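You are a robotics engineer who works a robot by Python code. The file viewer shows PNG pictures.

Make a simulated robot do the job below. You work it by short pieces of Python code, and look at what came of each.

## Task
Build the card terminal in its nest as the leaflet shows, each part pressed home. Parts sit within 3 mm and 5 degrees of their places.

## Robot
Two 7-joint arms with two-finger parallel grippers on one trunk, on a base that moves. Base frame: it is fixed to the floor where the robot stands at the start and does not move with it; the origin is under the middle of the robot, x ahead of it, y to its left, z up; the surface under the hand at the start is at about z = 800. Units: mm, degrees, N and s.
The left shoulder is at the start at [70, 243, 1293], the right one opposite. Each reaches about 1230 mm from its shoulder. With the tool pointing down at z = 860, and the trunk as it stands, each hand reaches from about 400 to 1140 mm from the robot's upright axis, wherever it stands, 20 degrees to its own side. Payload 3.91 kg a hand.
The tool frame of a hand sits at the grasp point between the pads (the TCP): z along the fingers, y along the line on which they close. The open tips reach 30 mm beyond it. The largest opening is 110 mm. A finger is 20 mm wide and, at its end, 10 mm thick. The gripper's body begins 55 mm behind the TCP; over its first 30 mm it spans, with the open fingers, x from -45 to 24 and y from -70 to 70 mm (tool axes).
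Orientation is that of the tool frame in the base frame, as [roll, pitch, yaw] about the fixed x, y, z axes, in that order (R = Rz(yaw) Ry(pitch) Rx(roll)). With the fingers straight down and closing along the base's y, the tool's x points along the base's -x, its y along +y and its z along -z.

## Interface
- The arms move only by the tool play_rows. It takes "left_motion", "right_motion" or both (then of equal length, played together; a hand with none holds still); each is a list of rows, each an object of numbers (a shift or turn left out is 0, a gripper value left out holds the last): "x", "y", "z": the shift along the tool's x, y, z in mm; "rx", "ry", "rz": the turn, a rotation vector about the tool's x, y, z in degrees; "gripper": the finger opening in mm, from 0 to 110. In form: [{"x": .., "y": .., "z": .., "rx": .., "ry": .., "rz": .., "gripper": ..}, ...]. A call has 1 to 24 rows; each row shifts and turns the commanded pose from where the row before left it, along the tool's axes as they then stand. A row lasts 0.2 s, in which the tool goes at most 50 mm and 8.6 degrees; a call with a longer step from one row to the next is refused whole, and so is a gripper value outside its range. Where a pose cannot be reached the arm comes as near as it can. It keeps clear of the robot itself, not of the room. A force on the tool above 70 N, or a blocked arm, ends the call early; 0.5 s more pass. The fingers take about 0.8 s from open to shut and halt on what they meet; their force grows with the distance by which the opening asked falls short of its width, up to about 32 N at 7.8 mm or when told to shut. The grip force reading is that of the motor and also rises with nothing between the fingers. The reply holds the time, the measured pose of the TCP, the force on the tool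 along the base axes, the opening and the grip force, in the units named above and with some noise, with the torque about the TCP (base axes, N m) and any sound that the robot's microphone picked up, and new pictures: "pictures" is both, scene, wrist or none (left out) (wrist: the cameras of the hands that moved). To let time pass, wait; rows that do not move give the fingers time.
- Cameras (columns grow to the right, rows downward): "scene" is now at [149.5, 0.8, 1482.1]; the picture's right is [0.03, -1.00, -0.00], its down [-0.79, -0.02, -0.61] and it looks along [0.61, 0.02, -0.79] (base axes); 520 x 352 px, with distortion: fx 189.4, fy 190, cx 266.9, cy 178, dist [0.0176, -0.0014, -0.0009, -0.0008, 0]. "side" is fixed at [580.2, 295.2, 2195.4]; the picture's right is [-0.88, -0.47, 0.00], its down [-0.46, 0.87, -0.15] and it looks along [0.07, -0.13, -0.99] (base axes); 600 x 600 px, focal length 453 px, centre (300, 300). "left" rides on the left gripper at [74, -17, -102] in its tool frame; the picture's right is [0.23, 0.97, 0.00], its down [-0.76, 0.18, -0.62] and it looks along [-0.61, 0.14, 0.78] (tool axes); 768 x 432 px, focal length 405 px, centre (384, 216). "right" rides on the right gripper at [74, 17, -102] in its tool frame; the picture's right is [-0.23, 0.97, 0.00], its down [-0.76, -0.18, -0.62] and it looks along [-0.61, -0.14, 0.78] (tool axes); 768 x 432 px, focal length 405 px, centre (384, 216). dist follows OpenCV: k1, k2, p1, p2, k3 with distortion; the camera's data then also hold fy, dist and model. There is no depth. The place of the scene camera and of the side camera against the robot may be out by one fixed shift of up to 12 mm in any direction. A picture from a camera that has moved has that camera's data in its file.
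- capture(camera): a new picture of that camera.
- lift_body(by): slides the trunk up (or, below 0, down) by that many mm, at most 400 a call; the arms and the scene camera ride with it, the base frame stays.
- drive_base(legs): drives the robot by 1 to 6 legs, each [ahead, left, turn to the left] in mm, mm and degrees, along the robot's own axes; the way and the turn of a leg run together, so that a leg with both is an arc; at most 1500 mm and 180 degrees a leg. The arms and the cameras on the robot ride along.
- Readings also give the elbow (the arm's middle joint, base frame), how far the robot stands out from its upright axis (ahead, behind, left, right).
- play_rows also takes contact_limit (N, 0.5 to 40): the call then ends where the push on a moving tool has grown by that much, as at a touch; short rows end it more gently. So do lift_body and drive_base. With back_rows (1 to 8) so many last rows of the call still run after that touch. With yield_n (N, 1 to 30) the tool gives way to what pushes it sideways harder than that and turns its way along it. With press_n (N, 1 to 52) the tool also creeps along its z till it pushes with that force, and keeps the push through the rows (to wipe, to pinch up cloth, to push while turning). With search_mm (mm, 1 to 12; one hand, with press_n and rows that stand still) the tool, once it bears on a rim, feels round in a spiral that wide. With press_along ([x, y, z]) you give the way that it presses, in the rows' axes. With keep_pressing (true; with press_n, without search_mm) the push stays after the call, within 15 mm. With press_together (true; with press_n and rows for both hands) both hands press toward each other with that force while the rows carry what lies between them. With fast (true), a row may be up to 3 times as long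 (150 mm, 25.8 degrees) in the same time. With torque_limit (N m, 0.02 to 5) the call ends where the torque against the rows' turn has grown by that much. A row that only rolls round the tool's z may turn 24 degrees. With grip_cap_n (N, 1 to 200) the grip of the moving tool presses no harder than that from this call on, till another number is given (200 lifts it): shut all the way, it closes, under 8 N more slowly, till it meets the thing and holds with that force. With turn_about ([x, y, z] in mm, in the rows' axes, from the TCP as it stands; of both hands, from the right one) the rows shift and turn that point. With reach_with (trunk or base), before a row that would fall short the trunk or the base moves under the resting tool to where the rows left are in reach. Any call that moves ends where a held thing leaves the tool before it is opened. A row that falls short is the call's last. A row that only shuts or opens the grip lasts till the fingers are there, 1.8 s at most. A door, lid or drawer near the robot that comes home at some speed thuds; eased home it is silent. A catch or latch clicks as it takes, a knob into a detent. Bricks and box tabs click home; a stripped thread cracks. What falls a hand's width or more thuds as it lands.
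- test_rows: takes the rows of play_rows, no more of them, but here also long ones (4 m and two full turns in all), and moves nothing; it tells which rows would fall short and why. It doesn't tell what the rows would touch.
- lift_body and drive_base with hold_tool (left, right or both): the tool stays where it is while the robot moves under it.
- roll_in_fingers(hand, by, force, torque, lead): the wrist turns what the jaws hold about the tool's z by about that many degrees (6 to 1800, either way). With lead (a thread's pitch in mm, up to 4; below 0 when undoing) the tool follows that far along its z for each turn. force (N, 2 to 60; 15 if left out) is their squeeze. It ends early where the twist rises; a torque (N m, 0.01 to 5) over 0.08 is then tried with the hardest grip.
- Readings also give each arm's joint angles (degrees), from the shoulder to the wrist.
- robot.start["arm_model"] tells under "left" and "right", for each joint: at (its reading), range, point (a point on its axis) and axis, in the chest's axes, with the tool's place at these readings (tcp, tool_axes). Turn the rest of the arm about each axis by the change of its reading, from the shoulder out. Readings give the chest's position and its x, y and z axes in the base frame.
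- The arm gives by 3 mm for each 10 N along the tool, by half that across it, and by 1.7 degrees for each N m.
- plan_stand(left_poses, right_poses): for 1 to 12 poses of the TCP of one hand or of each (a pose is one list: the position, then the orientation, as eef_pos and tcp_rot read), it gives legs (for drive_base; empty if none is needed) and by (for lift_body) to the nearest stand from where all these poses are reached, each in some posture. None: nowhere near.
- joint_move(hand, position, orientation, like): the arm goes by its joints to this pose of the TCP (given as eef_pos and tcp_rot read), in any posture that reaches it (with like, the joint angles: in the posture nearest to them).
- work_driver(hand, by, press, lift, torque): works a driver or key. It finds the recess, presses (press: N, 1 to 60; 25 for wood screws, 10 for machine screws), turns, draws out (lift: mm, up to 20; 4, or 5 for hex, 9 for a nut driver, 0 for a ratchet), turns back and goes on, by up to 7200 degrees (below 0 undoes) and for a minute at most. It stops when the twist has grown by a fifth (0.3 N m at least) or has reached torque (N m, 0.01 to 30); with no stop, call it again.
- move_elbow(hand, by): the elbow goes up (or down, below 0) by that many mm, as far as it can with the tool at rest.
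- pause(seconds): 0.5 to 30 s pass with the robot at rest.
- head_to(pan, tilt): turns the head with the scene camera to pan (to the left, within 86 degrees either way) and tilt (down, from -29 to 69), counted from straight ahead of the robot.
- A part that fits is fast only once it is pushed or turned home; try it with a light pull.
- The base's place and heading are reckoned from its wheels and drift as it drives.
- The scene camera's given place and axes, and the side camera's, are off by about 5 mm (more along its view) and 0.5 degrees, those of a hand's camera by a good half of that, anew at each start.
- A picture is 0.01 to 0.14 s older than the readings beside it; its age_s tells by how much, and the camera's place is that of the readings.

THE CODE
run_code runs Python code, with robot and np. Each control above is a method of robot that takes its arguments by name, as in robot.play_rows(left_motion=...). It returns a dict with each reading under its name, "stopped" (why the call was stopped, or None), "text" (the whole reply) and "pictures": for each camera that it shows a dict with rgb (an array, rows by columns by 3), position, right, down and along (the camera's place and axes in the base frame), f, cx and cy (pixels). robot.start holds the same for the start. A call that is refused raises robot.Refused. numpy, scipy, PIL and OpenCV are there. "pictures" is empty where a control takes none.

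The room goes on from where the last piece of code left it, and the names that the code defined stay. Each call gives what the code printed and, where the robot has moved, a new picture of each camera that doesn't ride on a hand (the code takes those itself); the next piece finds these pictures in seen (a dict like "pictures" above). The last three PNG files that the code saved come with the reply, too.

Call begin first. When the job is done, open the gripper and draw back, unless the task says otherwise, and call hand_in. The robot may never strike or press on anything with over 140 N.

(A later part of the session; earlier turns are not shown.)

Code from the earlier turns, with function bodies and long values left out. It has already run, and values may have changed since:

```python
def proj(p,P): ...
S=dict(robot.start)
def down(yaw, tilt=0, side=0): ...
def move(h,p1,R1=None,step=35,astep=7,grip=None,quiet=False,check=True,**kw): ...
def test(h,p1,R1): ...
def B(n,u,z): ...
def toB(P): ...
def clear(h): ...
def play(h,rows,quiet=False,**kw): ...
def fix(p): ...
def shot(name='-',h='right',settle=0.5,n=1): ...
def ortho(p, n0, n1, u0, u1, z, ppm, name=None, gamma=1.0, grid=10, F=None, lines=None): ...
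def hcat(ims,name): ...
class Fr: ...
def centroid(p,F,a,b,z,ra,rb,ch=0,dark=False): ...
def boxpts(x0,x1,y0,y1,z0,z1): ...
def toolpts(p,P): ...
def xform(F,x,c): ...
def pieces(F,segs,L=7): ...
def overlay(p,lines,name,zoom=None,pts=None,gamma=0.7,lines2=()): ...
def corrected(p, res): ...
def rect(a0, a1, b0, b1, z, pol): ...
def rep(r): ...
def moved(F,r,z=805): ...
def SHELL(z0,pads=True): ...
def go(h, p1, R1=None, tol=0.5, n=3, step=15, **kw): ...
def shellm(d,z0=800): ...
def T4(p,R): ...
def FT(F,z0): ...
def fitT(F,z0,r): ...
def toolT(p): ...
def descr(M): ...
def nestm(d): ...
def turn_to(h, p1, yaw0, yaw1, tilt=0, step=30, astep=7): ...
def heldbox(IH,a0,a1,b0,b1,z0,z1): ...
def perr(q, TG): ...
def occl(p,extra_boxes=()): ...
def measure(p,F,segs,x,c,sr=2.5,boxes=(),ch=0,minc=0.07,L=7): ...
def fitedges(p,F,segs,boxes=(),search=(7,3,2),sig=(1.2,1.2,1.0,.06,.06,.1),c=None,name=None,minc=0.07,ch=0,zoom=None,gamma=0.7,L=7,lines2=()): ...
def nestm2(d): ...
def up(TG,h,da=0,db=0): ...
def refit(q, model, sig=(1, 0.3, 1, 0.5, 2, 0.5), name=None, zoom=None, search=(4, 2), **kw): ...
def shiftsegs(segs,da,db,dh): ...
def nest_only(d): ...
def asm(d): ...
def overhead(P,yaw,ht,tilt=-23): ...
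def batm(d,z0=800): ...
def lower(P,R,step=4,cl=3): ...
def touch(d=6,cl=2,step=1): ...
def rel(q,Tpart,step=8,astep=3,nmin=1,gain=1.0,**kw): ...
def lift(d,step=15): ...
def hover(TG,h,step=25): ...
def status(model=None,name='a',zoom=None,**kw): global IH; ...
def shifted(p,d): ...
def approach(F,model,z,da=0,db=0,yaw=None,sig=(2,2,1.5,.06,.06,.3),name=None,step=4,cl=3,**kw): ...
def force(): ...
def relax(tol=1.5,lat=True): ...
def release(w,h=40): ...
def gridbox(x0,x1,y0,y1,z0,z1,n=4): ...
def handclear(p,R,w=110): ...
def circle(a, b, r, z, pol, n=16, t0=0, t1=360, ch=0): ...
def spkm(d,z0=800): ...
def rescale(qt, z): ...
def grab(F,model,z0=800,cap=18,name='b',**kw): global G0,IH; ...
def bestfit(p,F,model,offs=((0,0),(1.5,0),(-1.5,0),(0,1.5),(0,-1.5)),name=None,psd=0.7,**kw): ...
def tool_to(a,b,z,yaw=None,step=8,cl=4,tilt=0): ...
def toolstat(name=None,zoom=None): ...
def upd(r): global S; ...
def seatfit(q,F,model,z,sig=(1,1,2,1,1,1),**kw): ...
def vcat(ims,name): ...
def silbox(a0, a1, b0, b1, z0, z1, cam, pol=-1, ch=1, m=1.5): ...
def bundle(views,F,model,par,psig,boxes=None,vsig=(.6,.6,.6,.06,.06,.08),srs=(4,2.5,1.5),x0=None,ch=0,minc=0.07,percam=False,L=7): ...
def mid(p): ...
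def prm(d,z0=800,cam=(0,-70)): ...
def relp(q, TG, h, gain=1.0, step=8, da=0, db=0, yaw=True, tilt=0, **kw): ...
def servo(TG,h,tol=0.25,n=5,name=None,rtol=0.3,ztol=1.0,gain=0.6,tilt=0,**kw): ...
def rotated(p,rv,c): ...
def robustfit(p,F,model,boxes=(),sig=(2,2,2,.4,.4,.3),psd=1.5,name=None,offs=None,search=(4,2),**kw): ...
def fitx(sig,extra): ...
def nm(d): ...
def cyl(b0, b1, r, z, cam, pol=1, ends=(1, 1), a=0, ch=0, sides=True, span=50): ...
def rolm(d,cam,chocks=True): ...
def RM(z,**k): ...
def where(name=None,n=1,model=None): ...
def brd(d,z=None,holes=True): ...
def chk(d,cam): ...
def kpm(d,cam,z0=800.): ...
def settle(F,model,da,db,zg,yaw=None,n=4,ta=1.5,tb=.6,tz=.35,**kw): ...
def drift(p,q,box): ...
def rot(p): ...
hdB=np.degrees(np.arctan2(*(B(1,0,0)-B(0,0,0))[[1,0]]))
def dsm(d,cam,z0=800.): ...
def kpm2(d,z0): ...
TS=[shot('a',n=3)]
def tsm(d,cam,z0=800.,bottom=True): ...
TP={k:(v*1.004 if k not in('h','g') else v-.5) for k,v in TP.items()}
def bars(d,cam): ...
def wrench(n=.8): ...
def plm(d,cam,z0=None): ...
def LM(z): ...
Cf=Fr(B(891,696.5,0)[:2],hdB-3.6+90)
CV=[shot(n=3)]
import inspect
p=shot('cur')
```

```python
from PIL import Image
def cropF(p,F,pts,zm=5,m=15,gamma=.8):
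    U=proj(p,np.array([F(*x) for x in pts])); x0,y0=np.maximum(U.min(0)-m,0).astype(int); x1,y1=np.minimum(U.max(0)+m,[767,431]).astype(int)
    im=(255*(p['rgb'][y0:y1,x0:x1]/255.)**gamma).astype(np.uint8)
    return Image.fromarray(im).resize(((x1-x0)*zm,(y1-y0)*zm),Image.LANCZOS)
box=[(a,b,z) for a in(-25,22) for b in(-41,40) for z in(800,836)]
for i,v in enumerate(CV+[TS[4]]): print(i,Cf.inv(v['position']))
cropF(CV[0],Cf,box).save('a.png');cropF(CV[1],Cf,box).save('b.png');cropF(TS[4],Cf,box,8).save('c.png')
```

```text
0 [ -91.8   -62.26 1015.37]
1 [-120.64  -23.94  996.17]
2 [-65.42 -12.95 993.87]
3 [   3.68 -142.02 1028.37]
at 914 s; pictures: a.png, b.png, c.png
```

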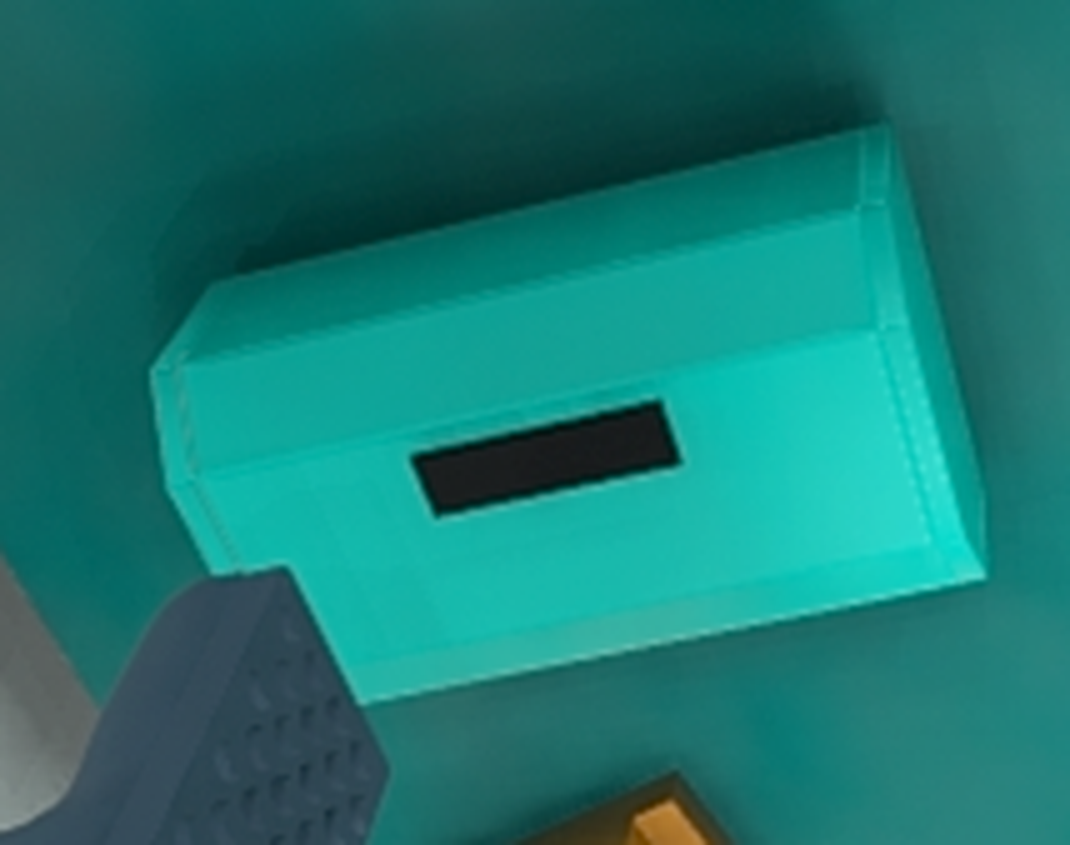

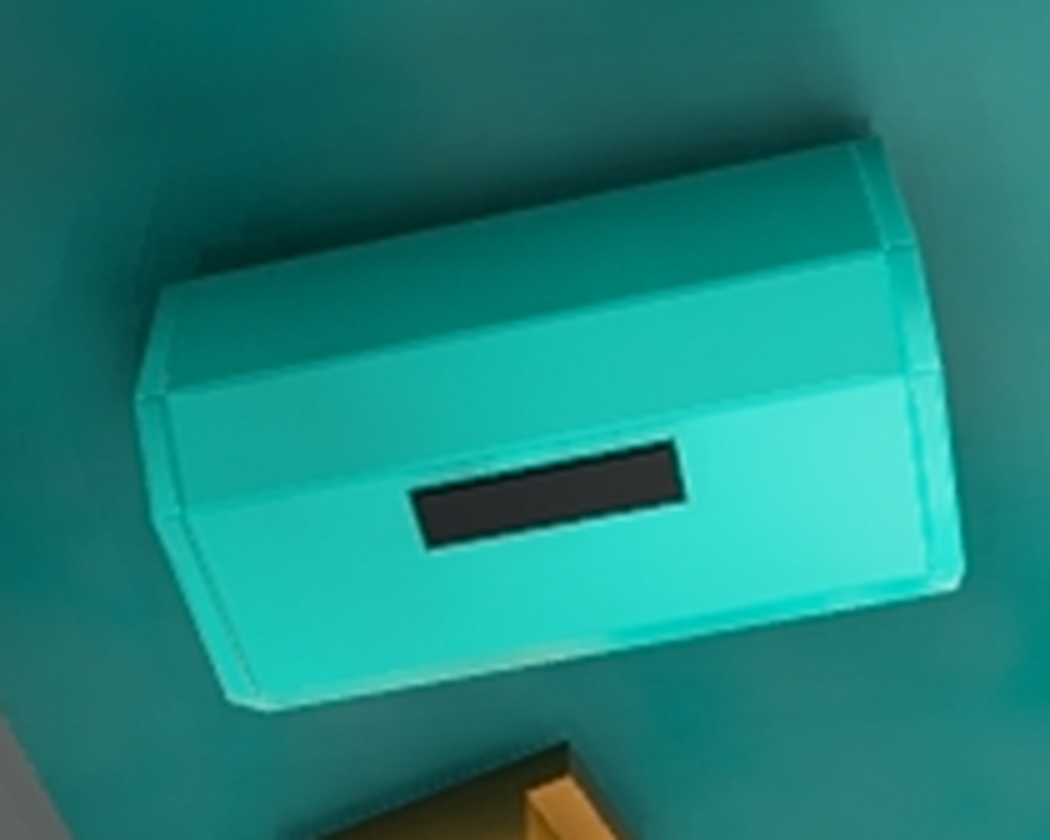

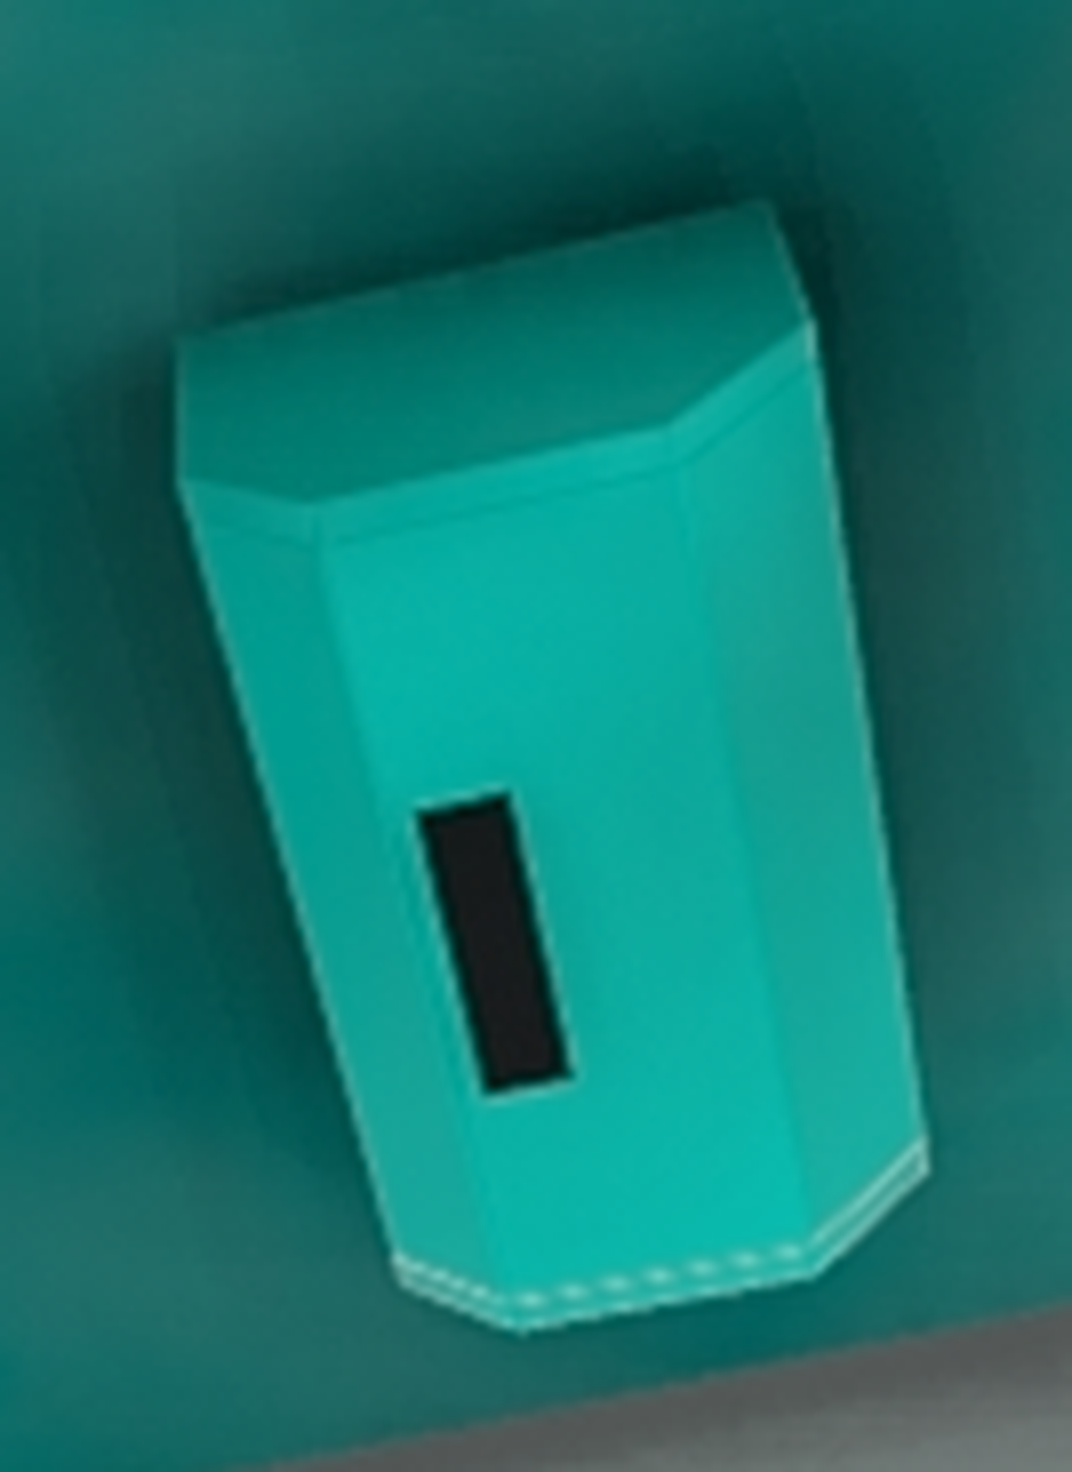

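```python
def cvm(d,cam,z0=800.):
    w,Lh,t=d['w'],d['L'],d['t']; h,hs,g=z0+d['h'],z0+d['hs'],z0+d['g']; a,b,z=cam; S_=[]; m=1.5
    def seg(P,Q,pol=1,m=m):
        P,Q=np.array(P,float),np.array(Q,float); u=(Q-P)/np.linalg.norm(Q-P); S_.append((tuple(P+u*m),tuple(Q-u*m),pol,1))
    nrm=np.array([h-hs,w-t]); 
    visF=(a-w)*nrm[0]+(z-hs)*nrm[1]>0.12*np.linalg.norm(nrm)*np.hypot(a-w,z-hs)
    # ends
    seg((-w,Lh,hs),(-t,Lh,h)); seg((-t,Lh,h),(t,Lh,h)); seg((t,-Lh,h),(-t,-Lh,h)); seg((-t,-Lh,h),(-w,-Lh,hs))
    if visF: seg((t,Lh,h),(w,Lh,hs)); seg((w,-Lh,hs),(t,-Lh,h)); seg((w,Lh,hs),(w,-Lh,hs),m=4)
    elif (a-w)*nrm[0]+(z-hs)*nrm[1]<0: seg((t,Lh,h),(t,-Lh,h),m=4)
    seg((-w,-Lh,hs),(-w,Lh,hs),m=4)
    if a<-w-25:
        seg((-w,-Lh,g),(-w,Lh,g),m=4)
        if b>-Lh: seg((-w,-Lh,hs),(-w,-Lh,g)); 
        if b<Lh: seg((-w,Lh,g),(-w,Lh,hs))
    if b<-Lh-40:
        seg((w,-Lh,g),(-w,-Lh,g),m=3); seg((w,-Lh,hs),(w,-Lh,g)); 
        if a>-w: seg((-w,-Lh,g),(-w,-Lh,hs))
    for s in rect(d['s0'],d['s1'],d['sb']-d['sw'],d['sb']+d['sw'],h+.1,-1): seg(s[0],s[1],-1,m=.8)
    return S_
CP0=dict(w=22,L=38.6,t=12.3,h=34.5,hs=26,g=4,s0=-9.3,s1=-2,sb=0,sw=13.2)
Vs=[mid(v) for v in CV+[TS[4],p]]
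Cf0=Cf.shift(-1.5,-1,0)
CP,Cf1,Vc=bundle(Vs,Cf0,cvm,CP0,dict(L=1,g=2,_h=2,hs=3,h=3,sb=.5),percam=True,vsig=(.8,.8,.8,.1,.1,.12),srs=(6,4,2.5,1.5),L=5,minc=0.05)
def ovm(v,F,segs,name):
    U=proj(v,np.array([F(*s[0]) for s in segs]+[F(*s[1]) for s in segs])); x0,y0=np.maximum(U.min(0)-15,0).astype(int); x1,y1=np.minimum(U.max(0)+15,[767,431]).astype(int)
    overlay(v,[np.array([F(*s[0]),F(*s[1])]) for s in segs],name,(x0,y0,x1,y1))
for i,nm in((0,'a'),(3,'b'),(4,'c')): ovm(Vc[i],Cf1,cvm(CP,Cf1.inv(Vc[i]['position'])),nm)
print(toB(Cf1.o),Cf1.hd)
```

```text
{'w': '21.72±0.11', 'L': '38.71±0.19', 't': '11.65±0.43', 'h': '34.92±0.83', 'hs': '26.65±0.86', 'g': '4.45±0.96', 's0': '-10.58±0.11', 's1': '-3.30±0.11', 'sb': '0.01±0.10', 'sw': '13.20±0.11', '_a': '1.00±0.50', '_b': '-0.22±0.45', '_h': '0.14±0.09'}
 view 0 68 rms 0.13 [ 0.43  0.02 -1.2  -0.07 -0.03  0.04]
 view 1 75 rms 0.20 [-0.69  0.62  0.09 -0.05 -0.01  0.06]
 view 2 78 rms 0.15 [ 0.2  -0.32  0.03 -0.03 -0.02 -0.03]
 view 3 71 rms 0.53 [-0.2   0.09  1.19  0.03 -0.04 -0.05]
 view 4 78 rms 0.15 [ 0.19 -0.25  0.03 -0.04 -0.03 -0.01]
[889.75 696.92   0.  ] 102.19764764930072
at 914 s; pictures: a.png, b.png, c.png
```

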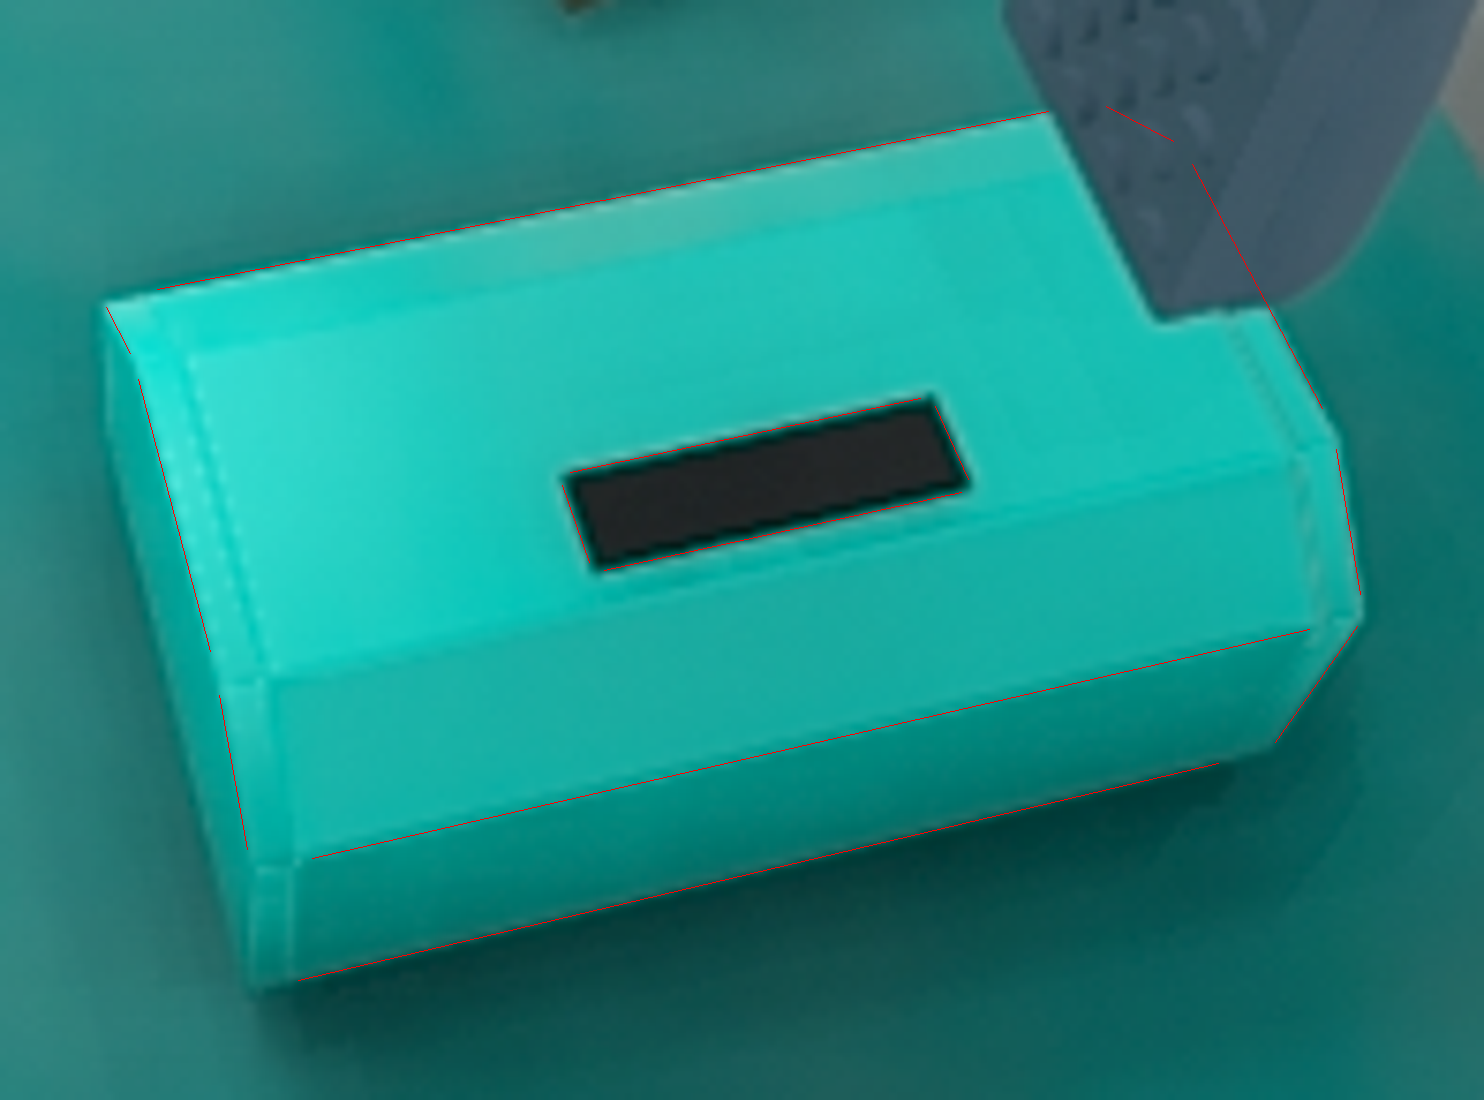

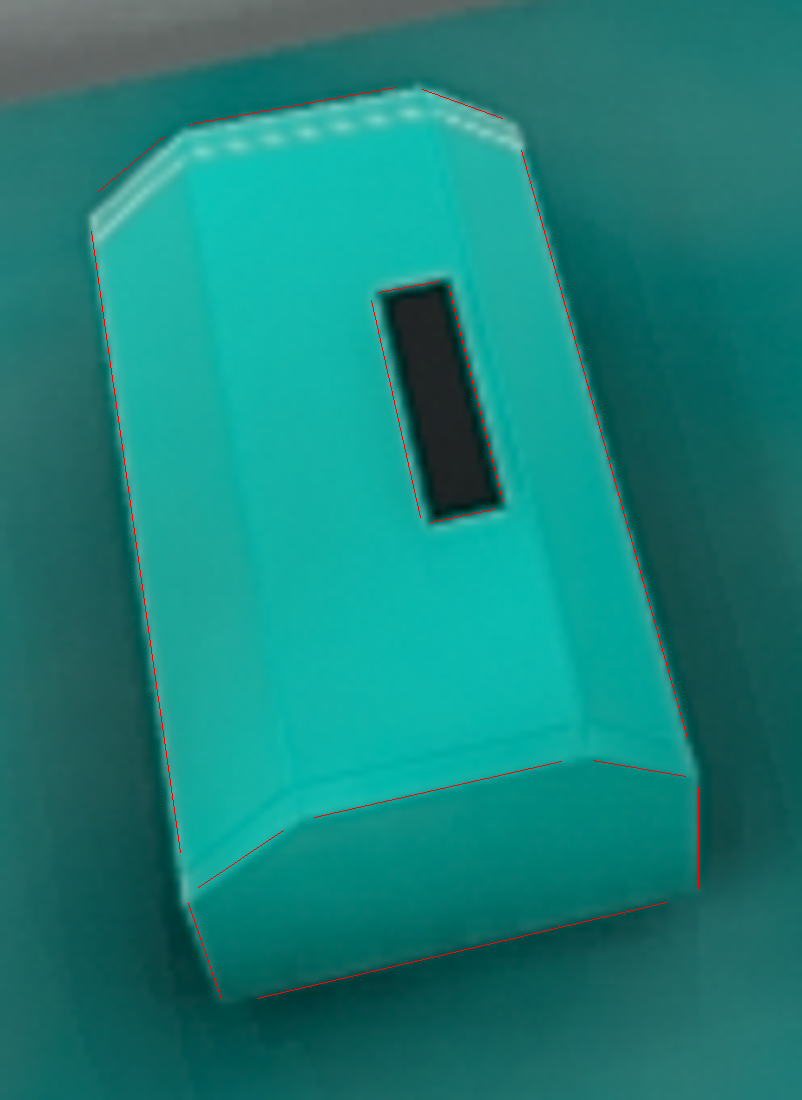

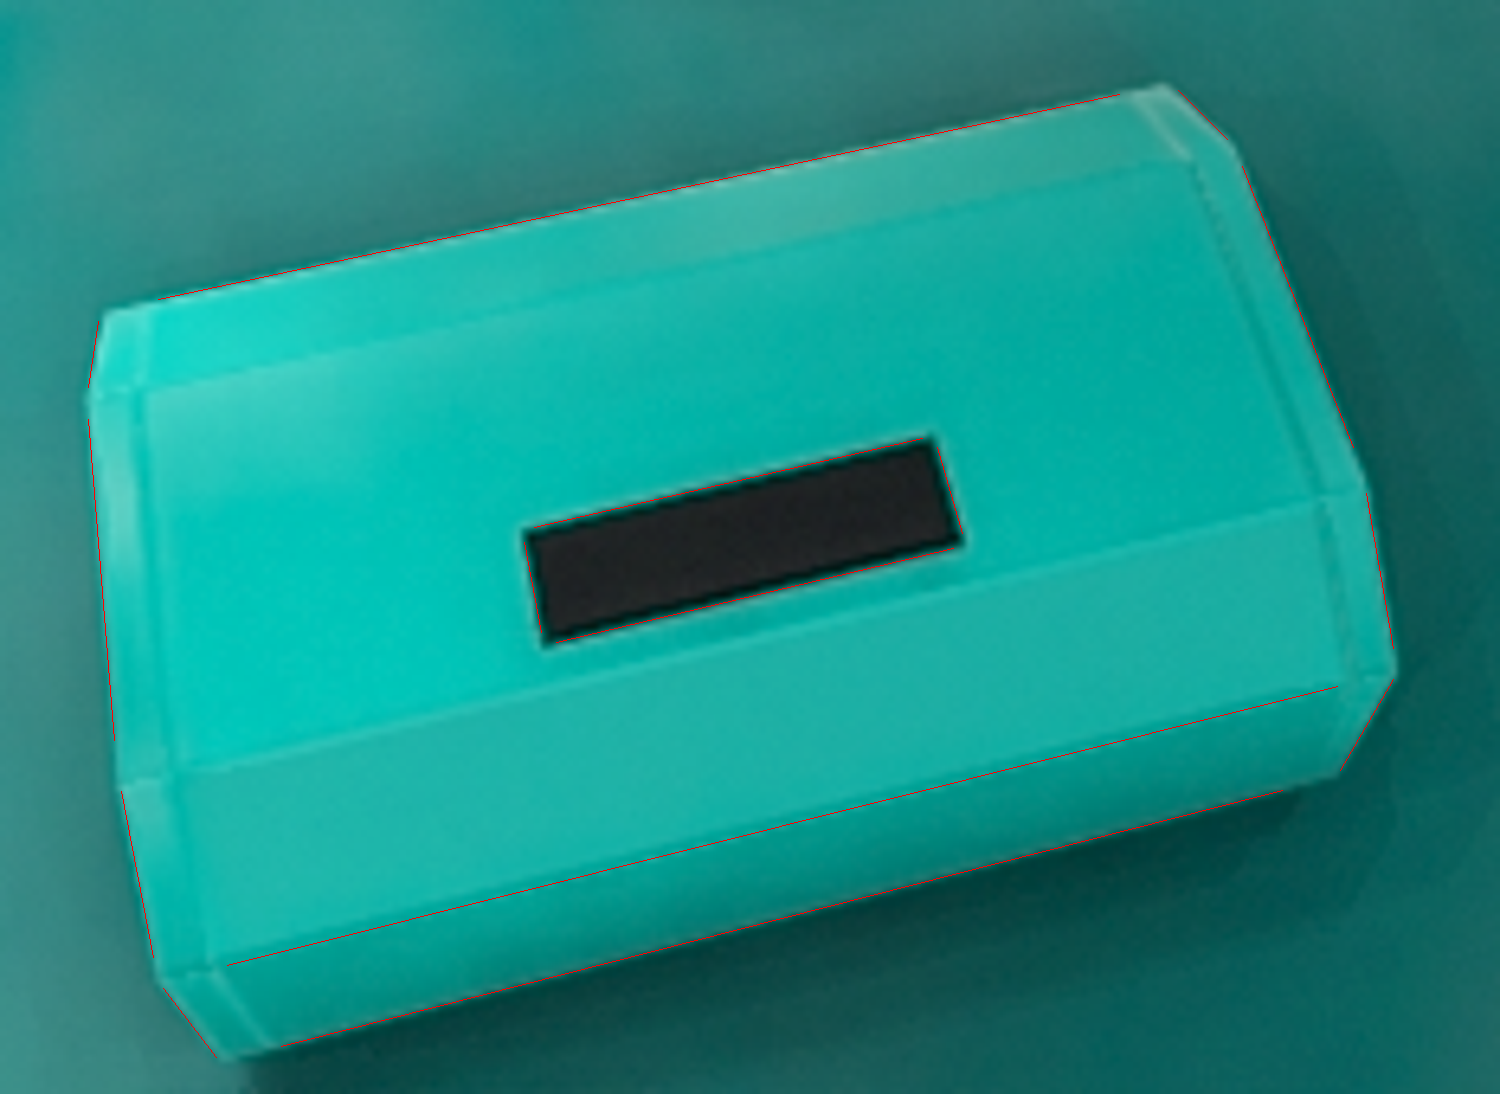

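```python
def cvm(d,cam,z0=800.):
    w,Lh=d['w'],d['L']; t0,t1=d['t0'],d['t1']; h,hs0,hs1,g=d['h'],d['hs0'],d['hs1'],d['g']; a,b,z=cam; z=z-z0; S_=[]; m=1.5
    tl=np.radians(d.get('tilt',0)); e=d.get('e',0)
    def tr(P): return (P[0]*np.cos(tl)-(P[2]-4)*np.sin(tl),P[1],z0+4+P[0]*np.sin(tl)+(P[2]-4)*np.cos(tl))
    def seg(P,Q,pol=1,m=m):
        P,Q=np.array(P,float),np.array(Q,float); u=(Q-P)/np.linalg.norm(Q-P); S_.append((tr(P+u*m),tr(Q-u*m),pol,1))
    nrm=np.array([8.3,10]); s=((a-21.7)*nrm[0]+(z-26.6)*nrm[1])/np.linalg.norm(nrm)/np.hypot(a-21.7,z-26.6)
    visF=s>0.12
    W=w+e; H=h+e; k=.4*e
    seg((-W,Lh,hs0+k),(t0-k,Lh,H)); seg((t0-k,Lh,H),(t1+k,Lh,H)); seg((t1+k,-Lh,H),(t0-k,-Lh,H)); seg((t0-k,-Lh,H),(-W,-Lh,hs0+k))
    if visF: seg((t1+k,Lh,H),(W,Lh,hs1+k)); seg((W,-Lh,hs1+k),(t1+k,-Lh,H)); seg((w,Lh,hs1),(w,-Lh,hs1),m=4)
    elif s<0: seg((t1,Lh,h),(t1,-Lh,h),m=4)
    seg((-w,-Lh,hs0),(-w,Lh,hs0),m=4)
    if a<-45:
        seg((-w,-Lh,g),(-w,Lh,g),m=4)
        if b>-38: seg((-W,-Lh,hs0),(-W,-Lh,g)); 
        if b<38: seg((-W,Lh,g),(-W,Lh,hs0))
    if b<-80:
        seg((W,-Lh,g),(-W,-Lh,g),m=3); seg((W,-Lh,hs1),(W,-Lh,g)); 
        if a>-21: seg((-W,-Lh,g),(-W,-Lh,hs0))
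    for s in rect(d['s0'],d['s1'],d['sb']-d['sw'],d['sb']+d['sw'],h+d.get('sz',.1),-1): seg(s[0],s[1],-1,m=.8)
    return S_
CP0=dict(w=21.7,L=38.7,t0=-11.7,t1=11.7,h=34.9,hs0=26.6,hs1=26.6,g=4.4,s0=-10.6,s1=-3.3,sb=0,sw=13.2,tilt=0,e=0,sz=.1)
CP,Cf2,Vc=bundle(Vs,Cf1,cvm,CP0,dict(L=1,g=2,_h=2,hs0=3,hs1=3,h=3,sb=.5,tilt=3,e=.5,sz=.5),percam=True,vsig=(.8,.8,.8,.1,.1,.12),srs=(4,2.5,1.5),L=5,minc=0.05)
for i,nm in((1,'a'),(3,'b'),(4,'c')): ovm(Vc[i],Cf2,cvm(CP,Cf2.inv(Vc[i]['position'])),nm)
print(toB(Cf2.o),Cf2.hd)
```

```text
{'w': '22.09±0.12', 'L': '38.56±0.18', 't0': '-12.78±0.60', 't1': '11.41±0.43', 'h': '35.26±0.80', 'hs0': '27.19±0.86', 'hs1': '25.45±0.84', 'g': '5.14±0.92', 's0': '-11.20±0.16', 's1': '-3.99±0.15', 'sb': '-0.03±0.11', 'sw': '13.13±0.11', 'tilt': '-0.41±0.33', 'e': '-0.05±0.10', 'sz': '0.44±0.27', '_a': '-0.12±0.50', '_b': '-0.04±0.44', '_h': '-0.01±0.08'}
 view 0 68 rms 0.08 [ 0.27 -0.18 -0.85 -0.02 -0.01  0.05]
 view 1 75 rms 0.13 [-0.62  0.07  0.42  0.04 -0.    0.1 ]
 view 2 78 rms 0.12 [ 0.15 -0.17  0.23 -0.01 -0.03 -0.03]
 view 3 71 rms 0.18 [ 0.05  0.36  0.06  0.04 -0.04 -0.09]
 view 4 78 rms 0.12 [ 0.14 -0.11  0.23 -0.02 -0.03 -0.01]
[889.7  697.04   0.  ] 102.1843908088227
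at 914 s; pictures: a.png, b.png, c.png
```

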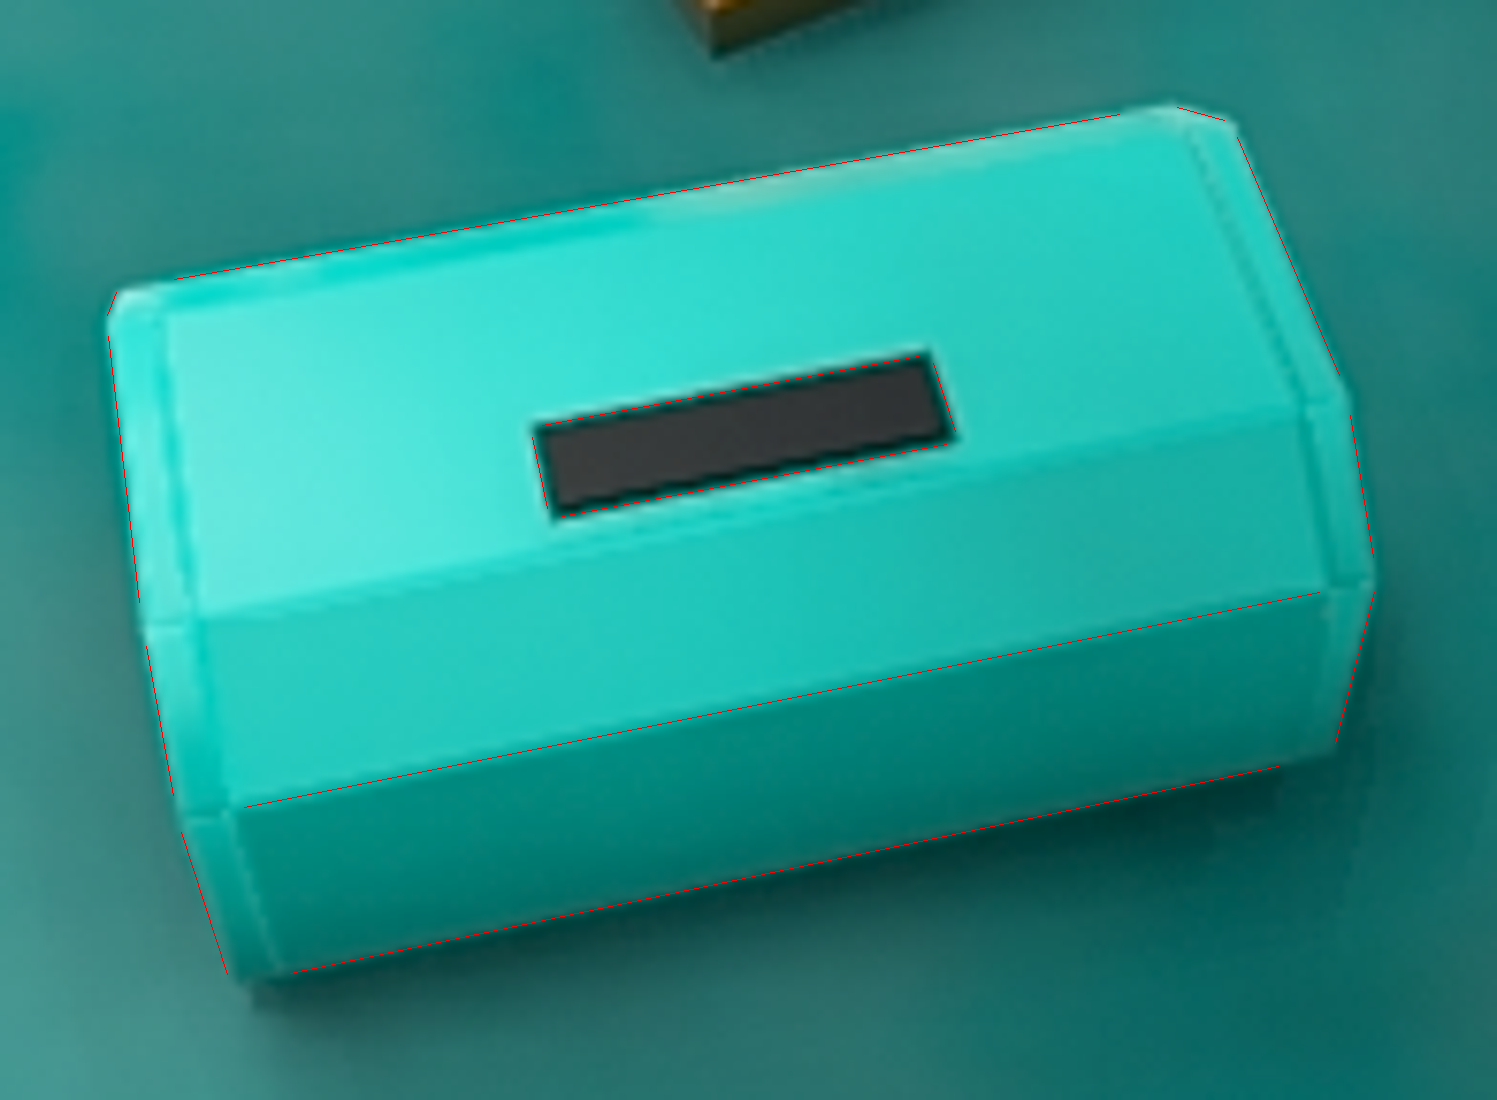

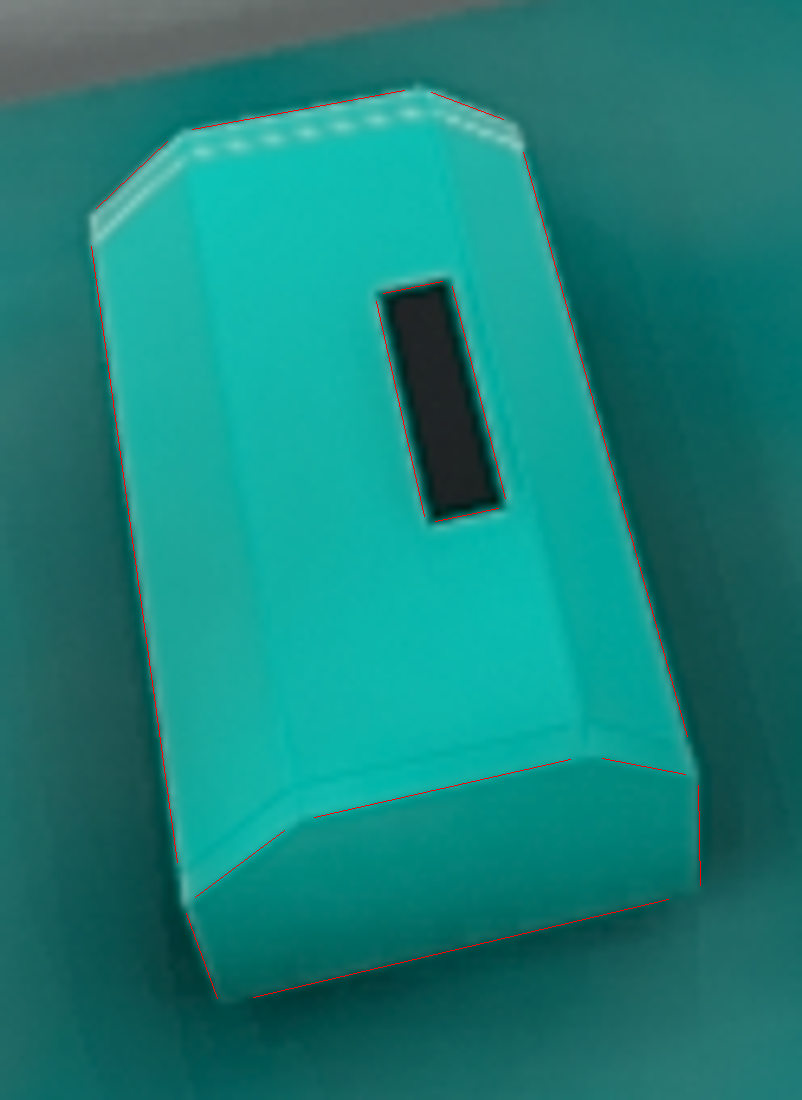

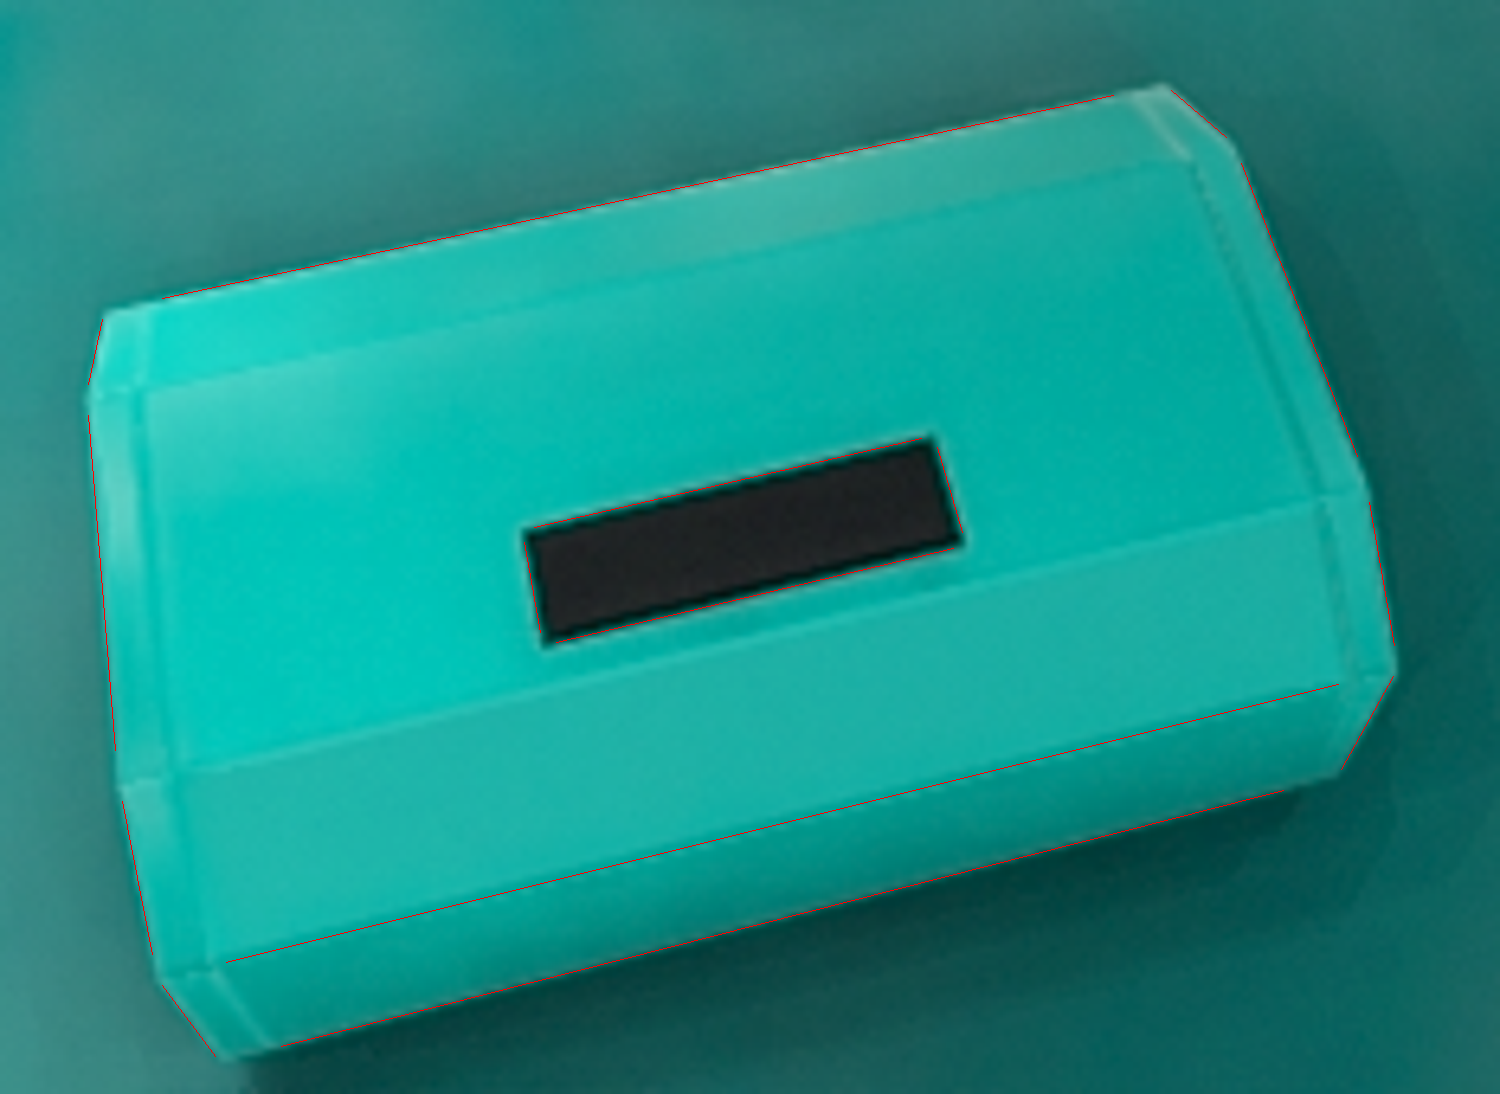

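```python
Cv=Cf2
def cmod(z): return cvm(CP,np.array([-74,-17,z+102.]))
HB=[]
print(handclear(Cv(0,0,837),down(Cv.hd),92))
play('right',[dict(gripper=92)]*2,quiet=True)
kw=dict(L=5,minc=0.05,search=(5,3,2))
q=approach(Cv,cmod(890),872,0,0.7,step=6,**kw)
q=approach(Cv,cmod(872),None,name='a',**kw)
print(S['right_ft_force'],S['right_joint angles']); clear('right')
```

```text
{'btj': 599, 'wtb': 55}
  at [ 10.33   4.41 890.08] n 78 rms 0.12 off [ 0.8   0.44 -0.2 ]
  at [  0.34   0.62 871.54] n 78 rms 0.17 off [-0.26  0.41 -0.48]
[1.0, -0.2, -0.8] [79.0, 45.0, -96.9, 62.1, -90.1, 72.9, 110.5]
tcp [890.85 697.66 871.3 ] wrist [ 890.5   697.97 1061.3 ] elbow [ 413.56  805.74 1210.2 ] forearm axis dist {'lid': 1339, 'ear': 1265, 'ctl': 734, 'btj': 666, 'wtb': 112}
at 917 s; pictures: scene, side, a.png
```

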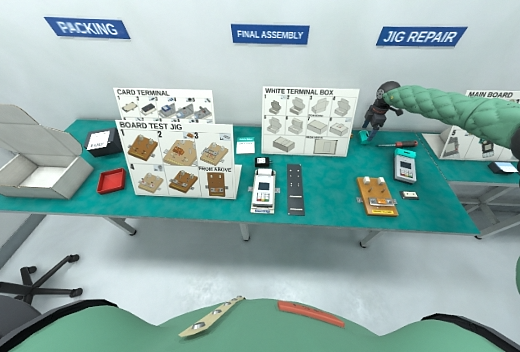

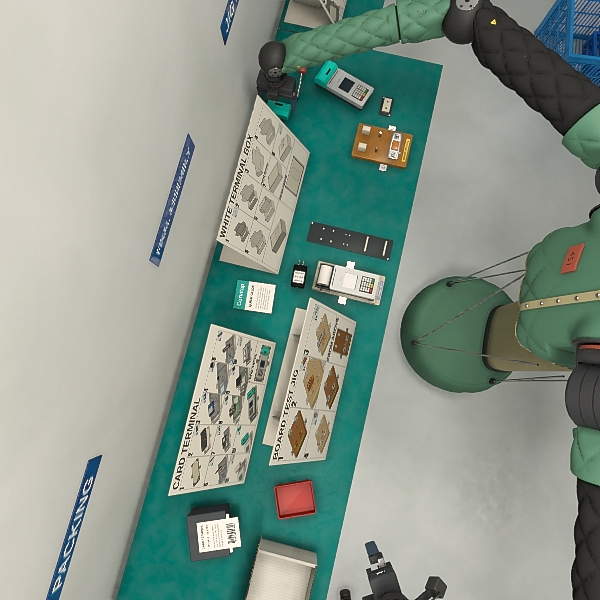

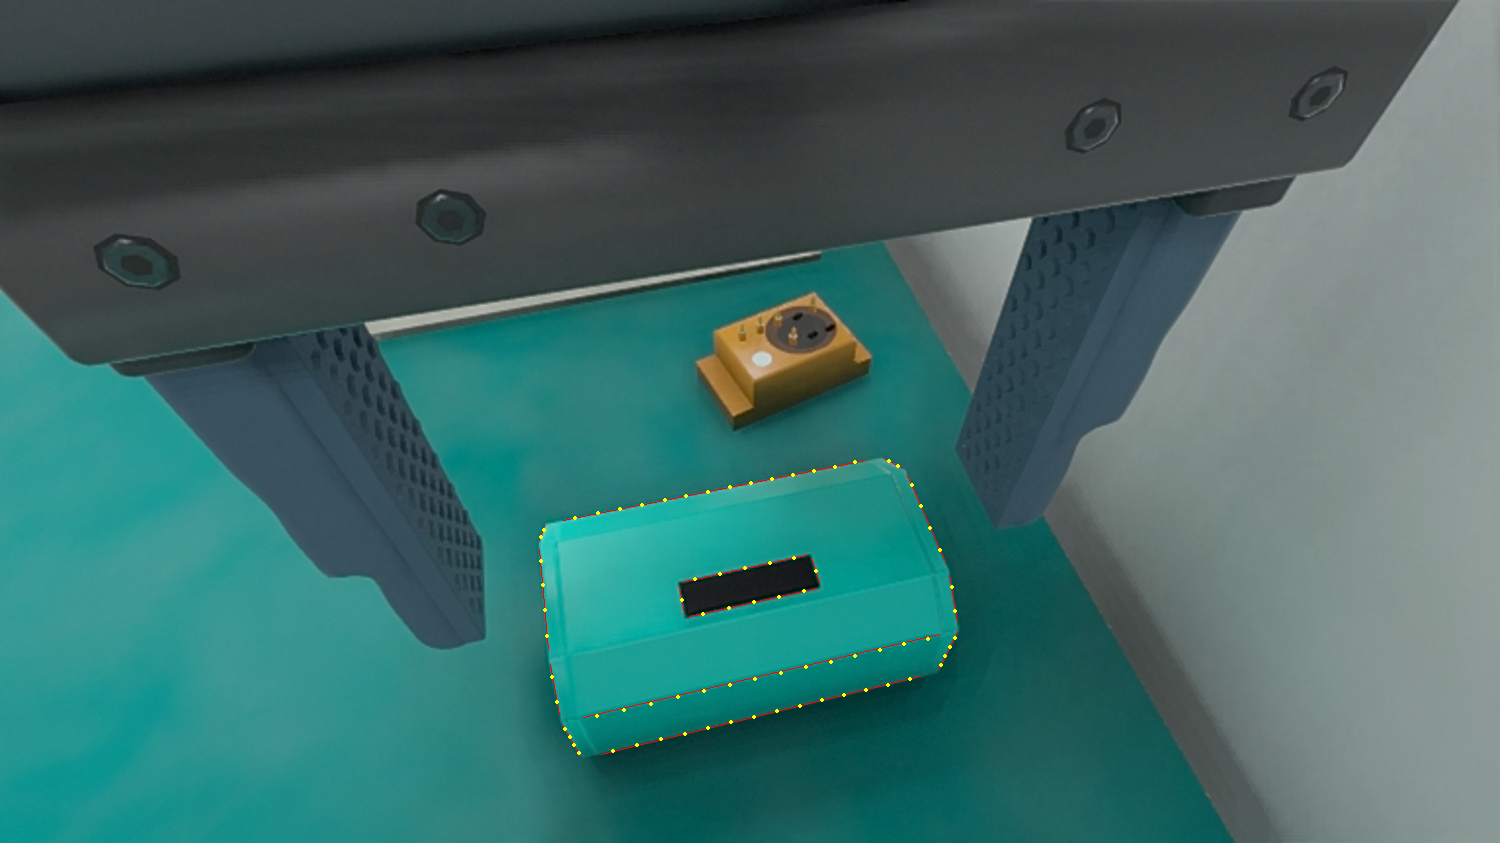

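```python
q=approach(Cv,cmod(872),850,0,0.7,step=5,**kw)
q=approach(Cv,cmod(850),838,0,0.7,step=4,**kw)
q=settle(Cv,cmod(838),0,0.7,837.6,ta=.8,name='a',**kw)
print(S['right_ft_force'])
```

```text
at [  0.48   0.69 871.6 ] n 78 rms 0.17 off [-0.22  0.41 -0.43]
  at [  0.61   0.36 850.65] n 78 rms 0.19 off [ 1.29  0.39 -0.22]
  at [  0.74   0.73 837.03] n 73 rms 0.23 off [ 1.22  0.13 -0.02]
    [ 0.74  0.03 -0.57] [-0.12 -0.11  0.12]
  at [ -0.49   1.02 837.73] n 74 rms 0.30 off [ 0.9  -0.48 -0.51]
    [-0.49  0.32  0.13] [-0.   -0.14  0.08]
[-0.7, 0.0, -0.7]
at 923 s; pictures: scene, side, a.png
```

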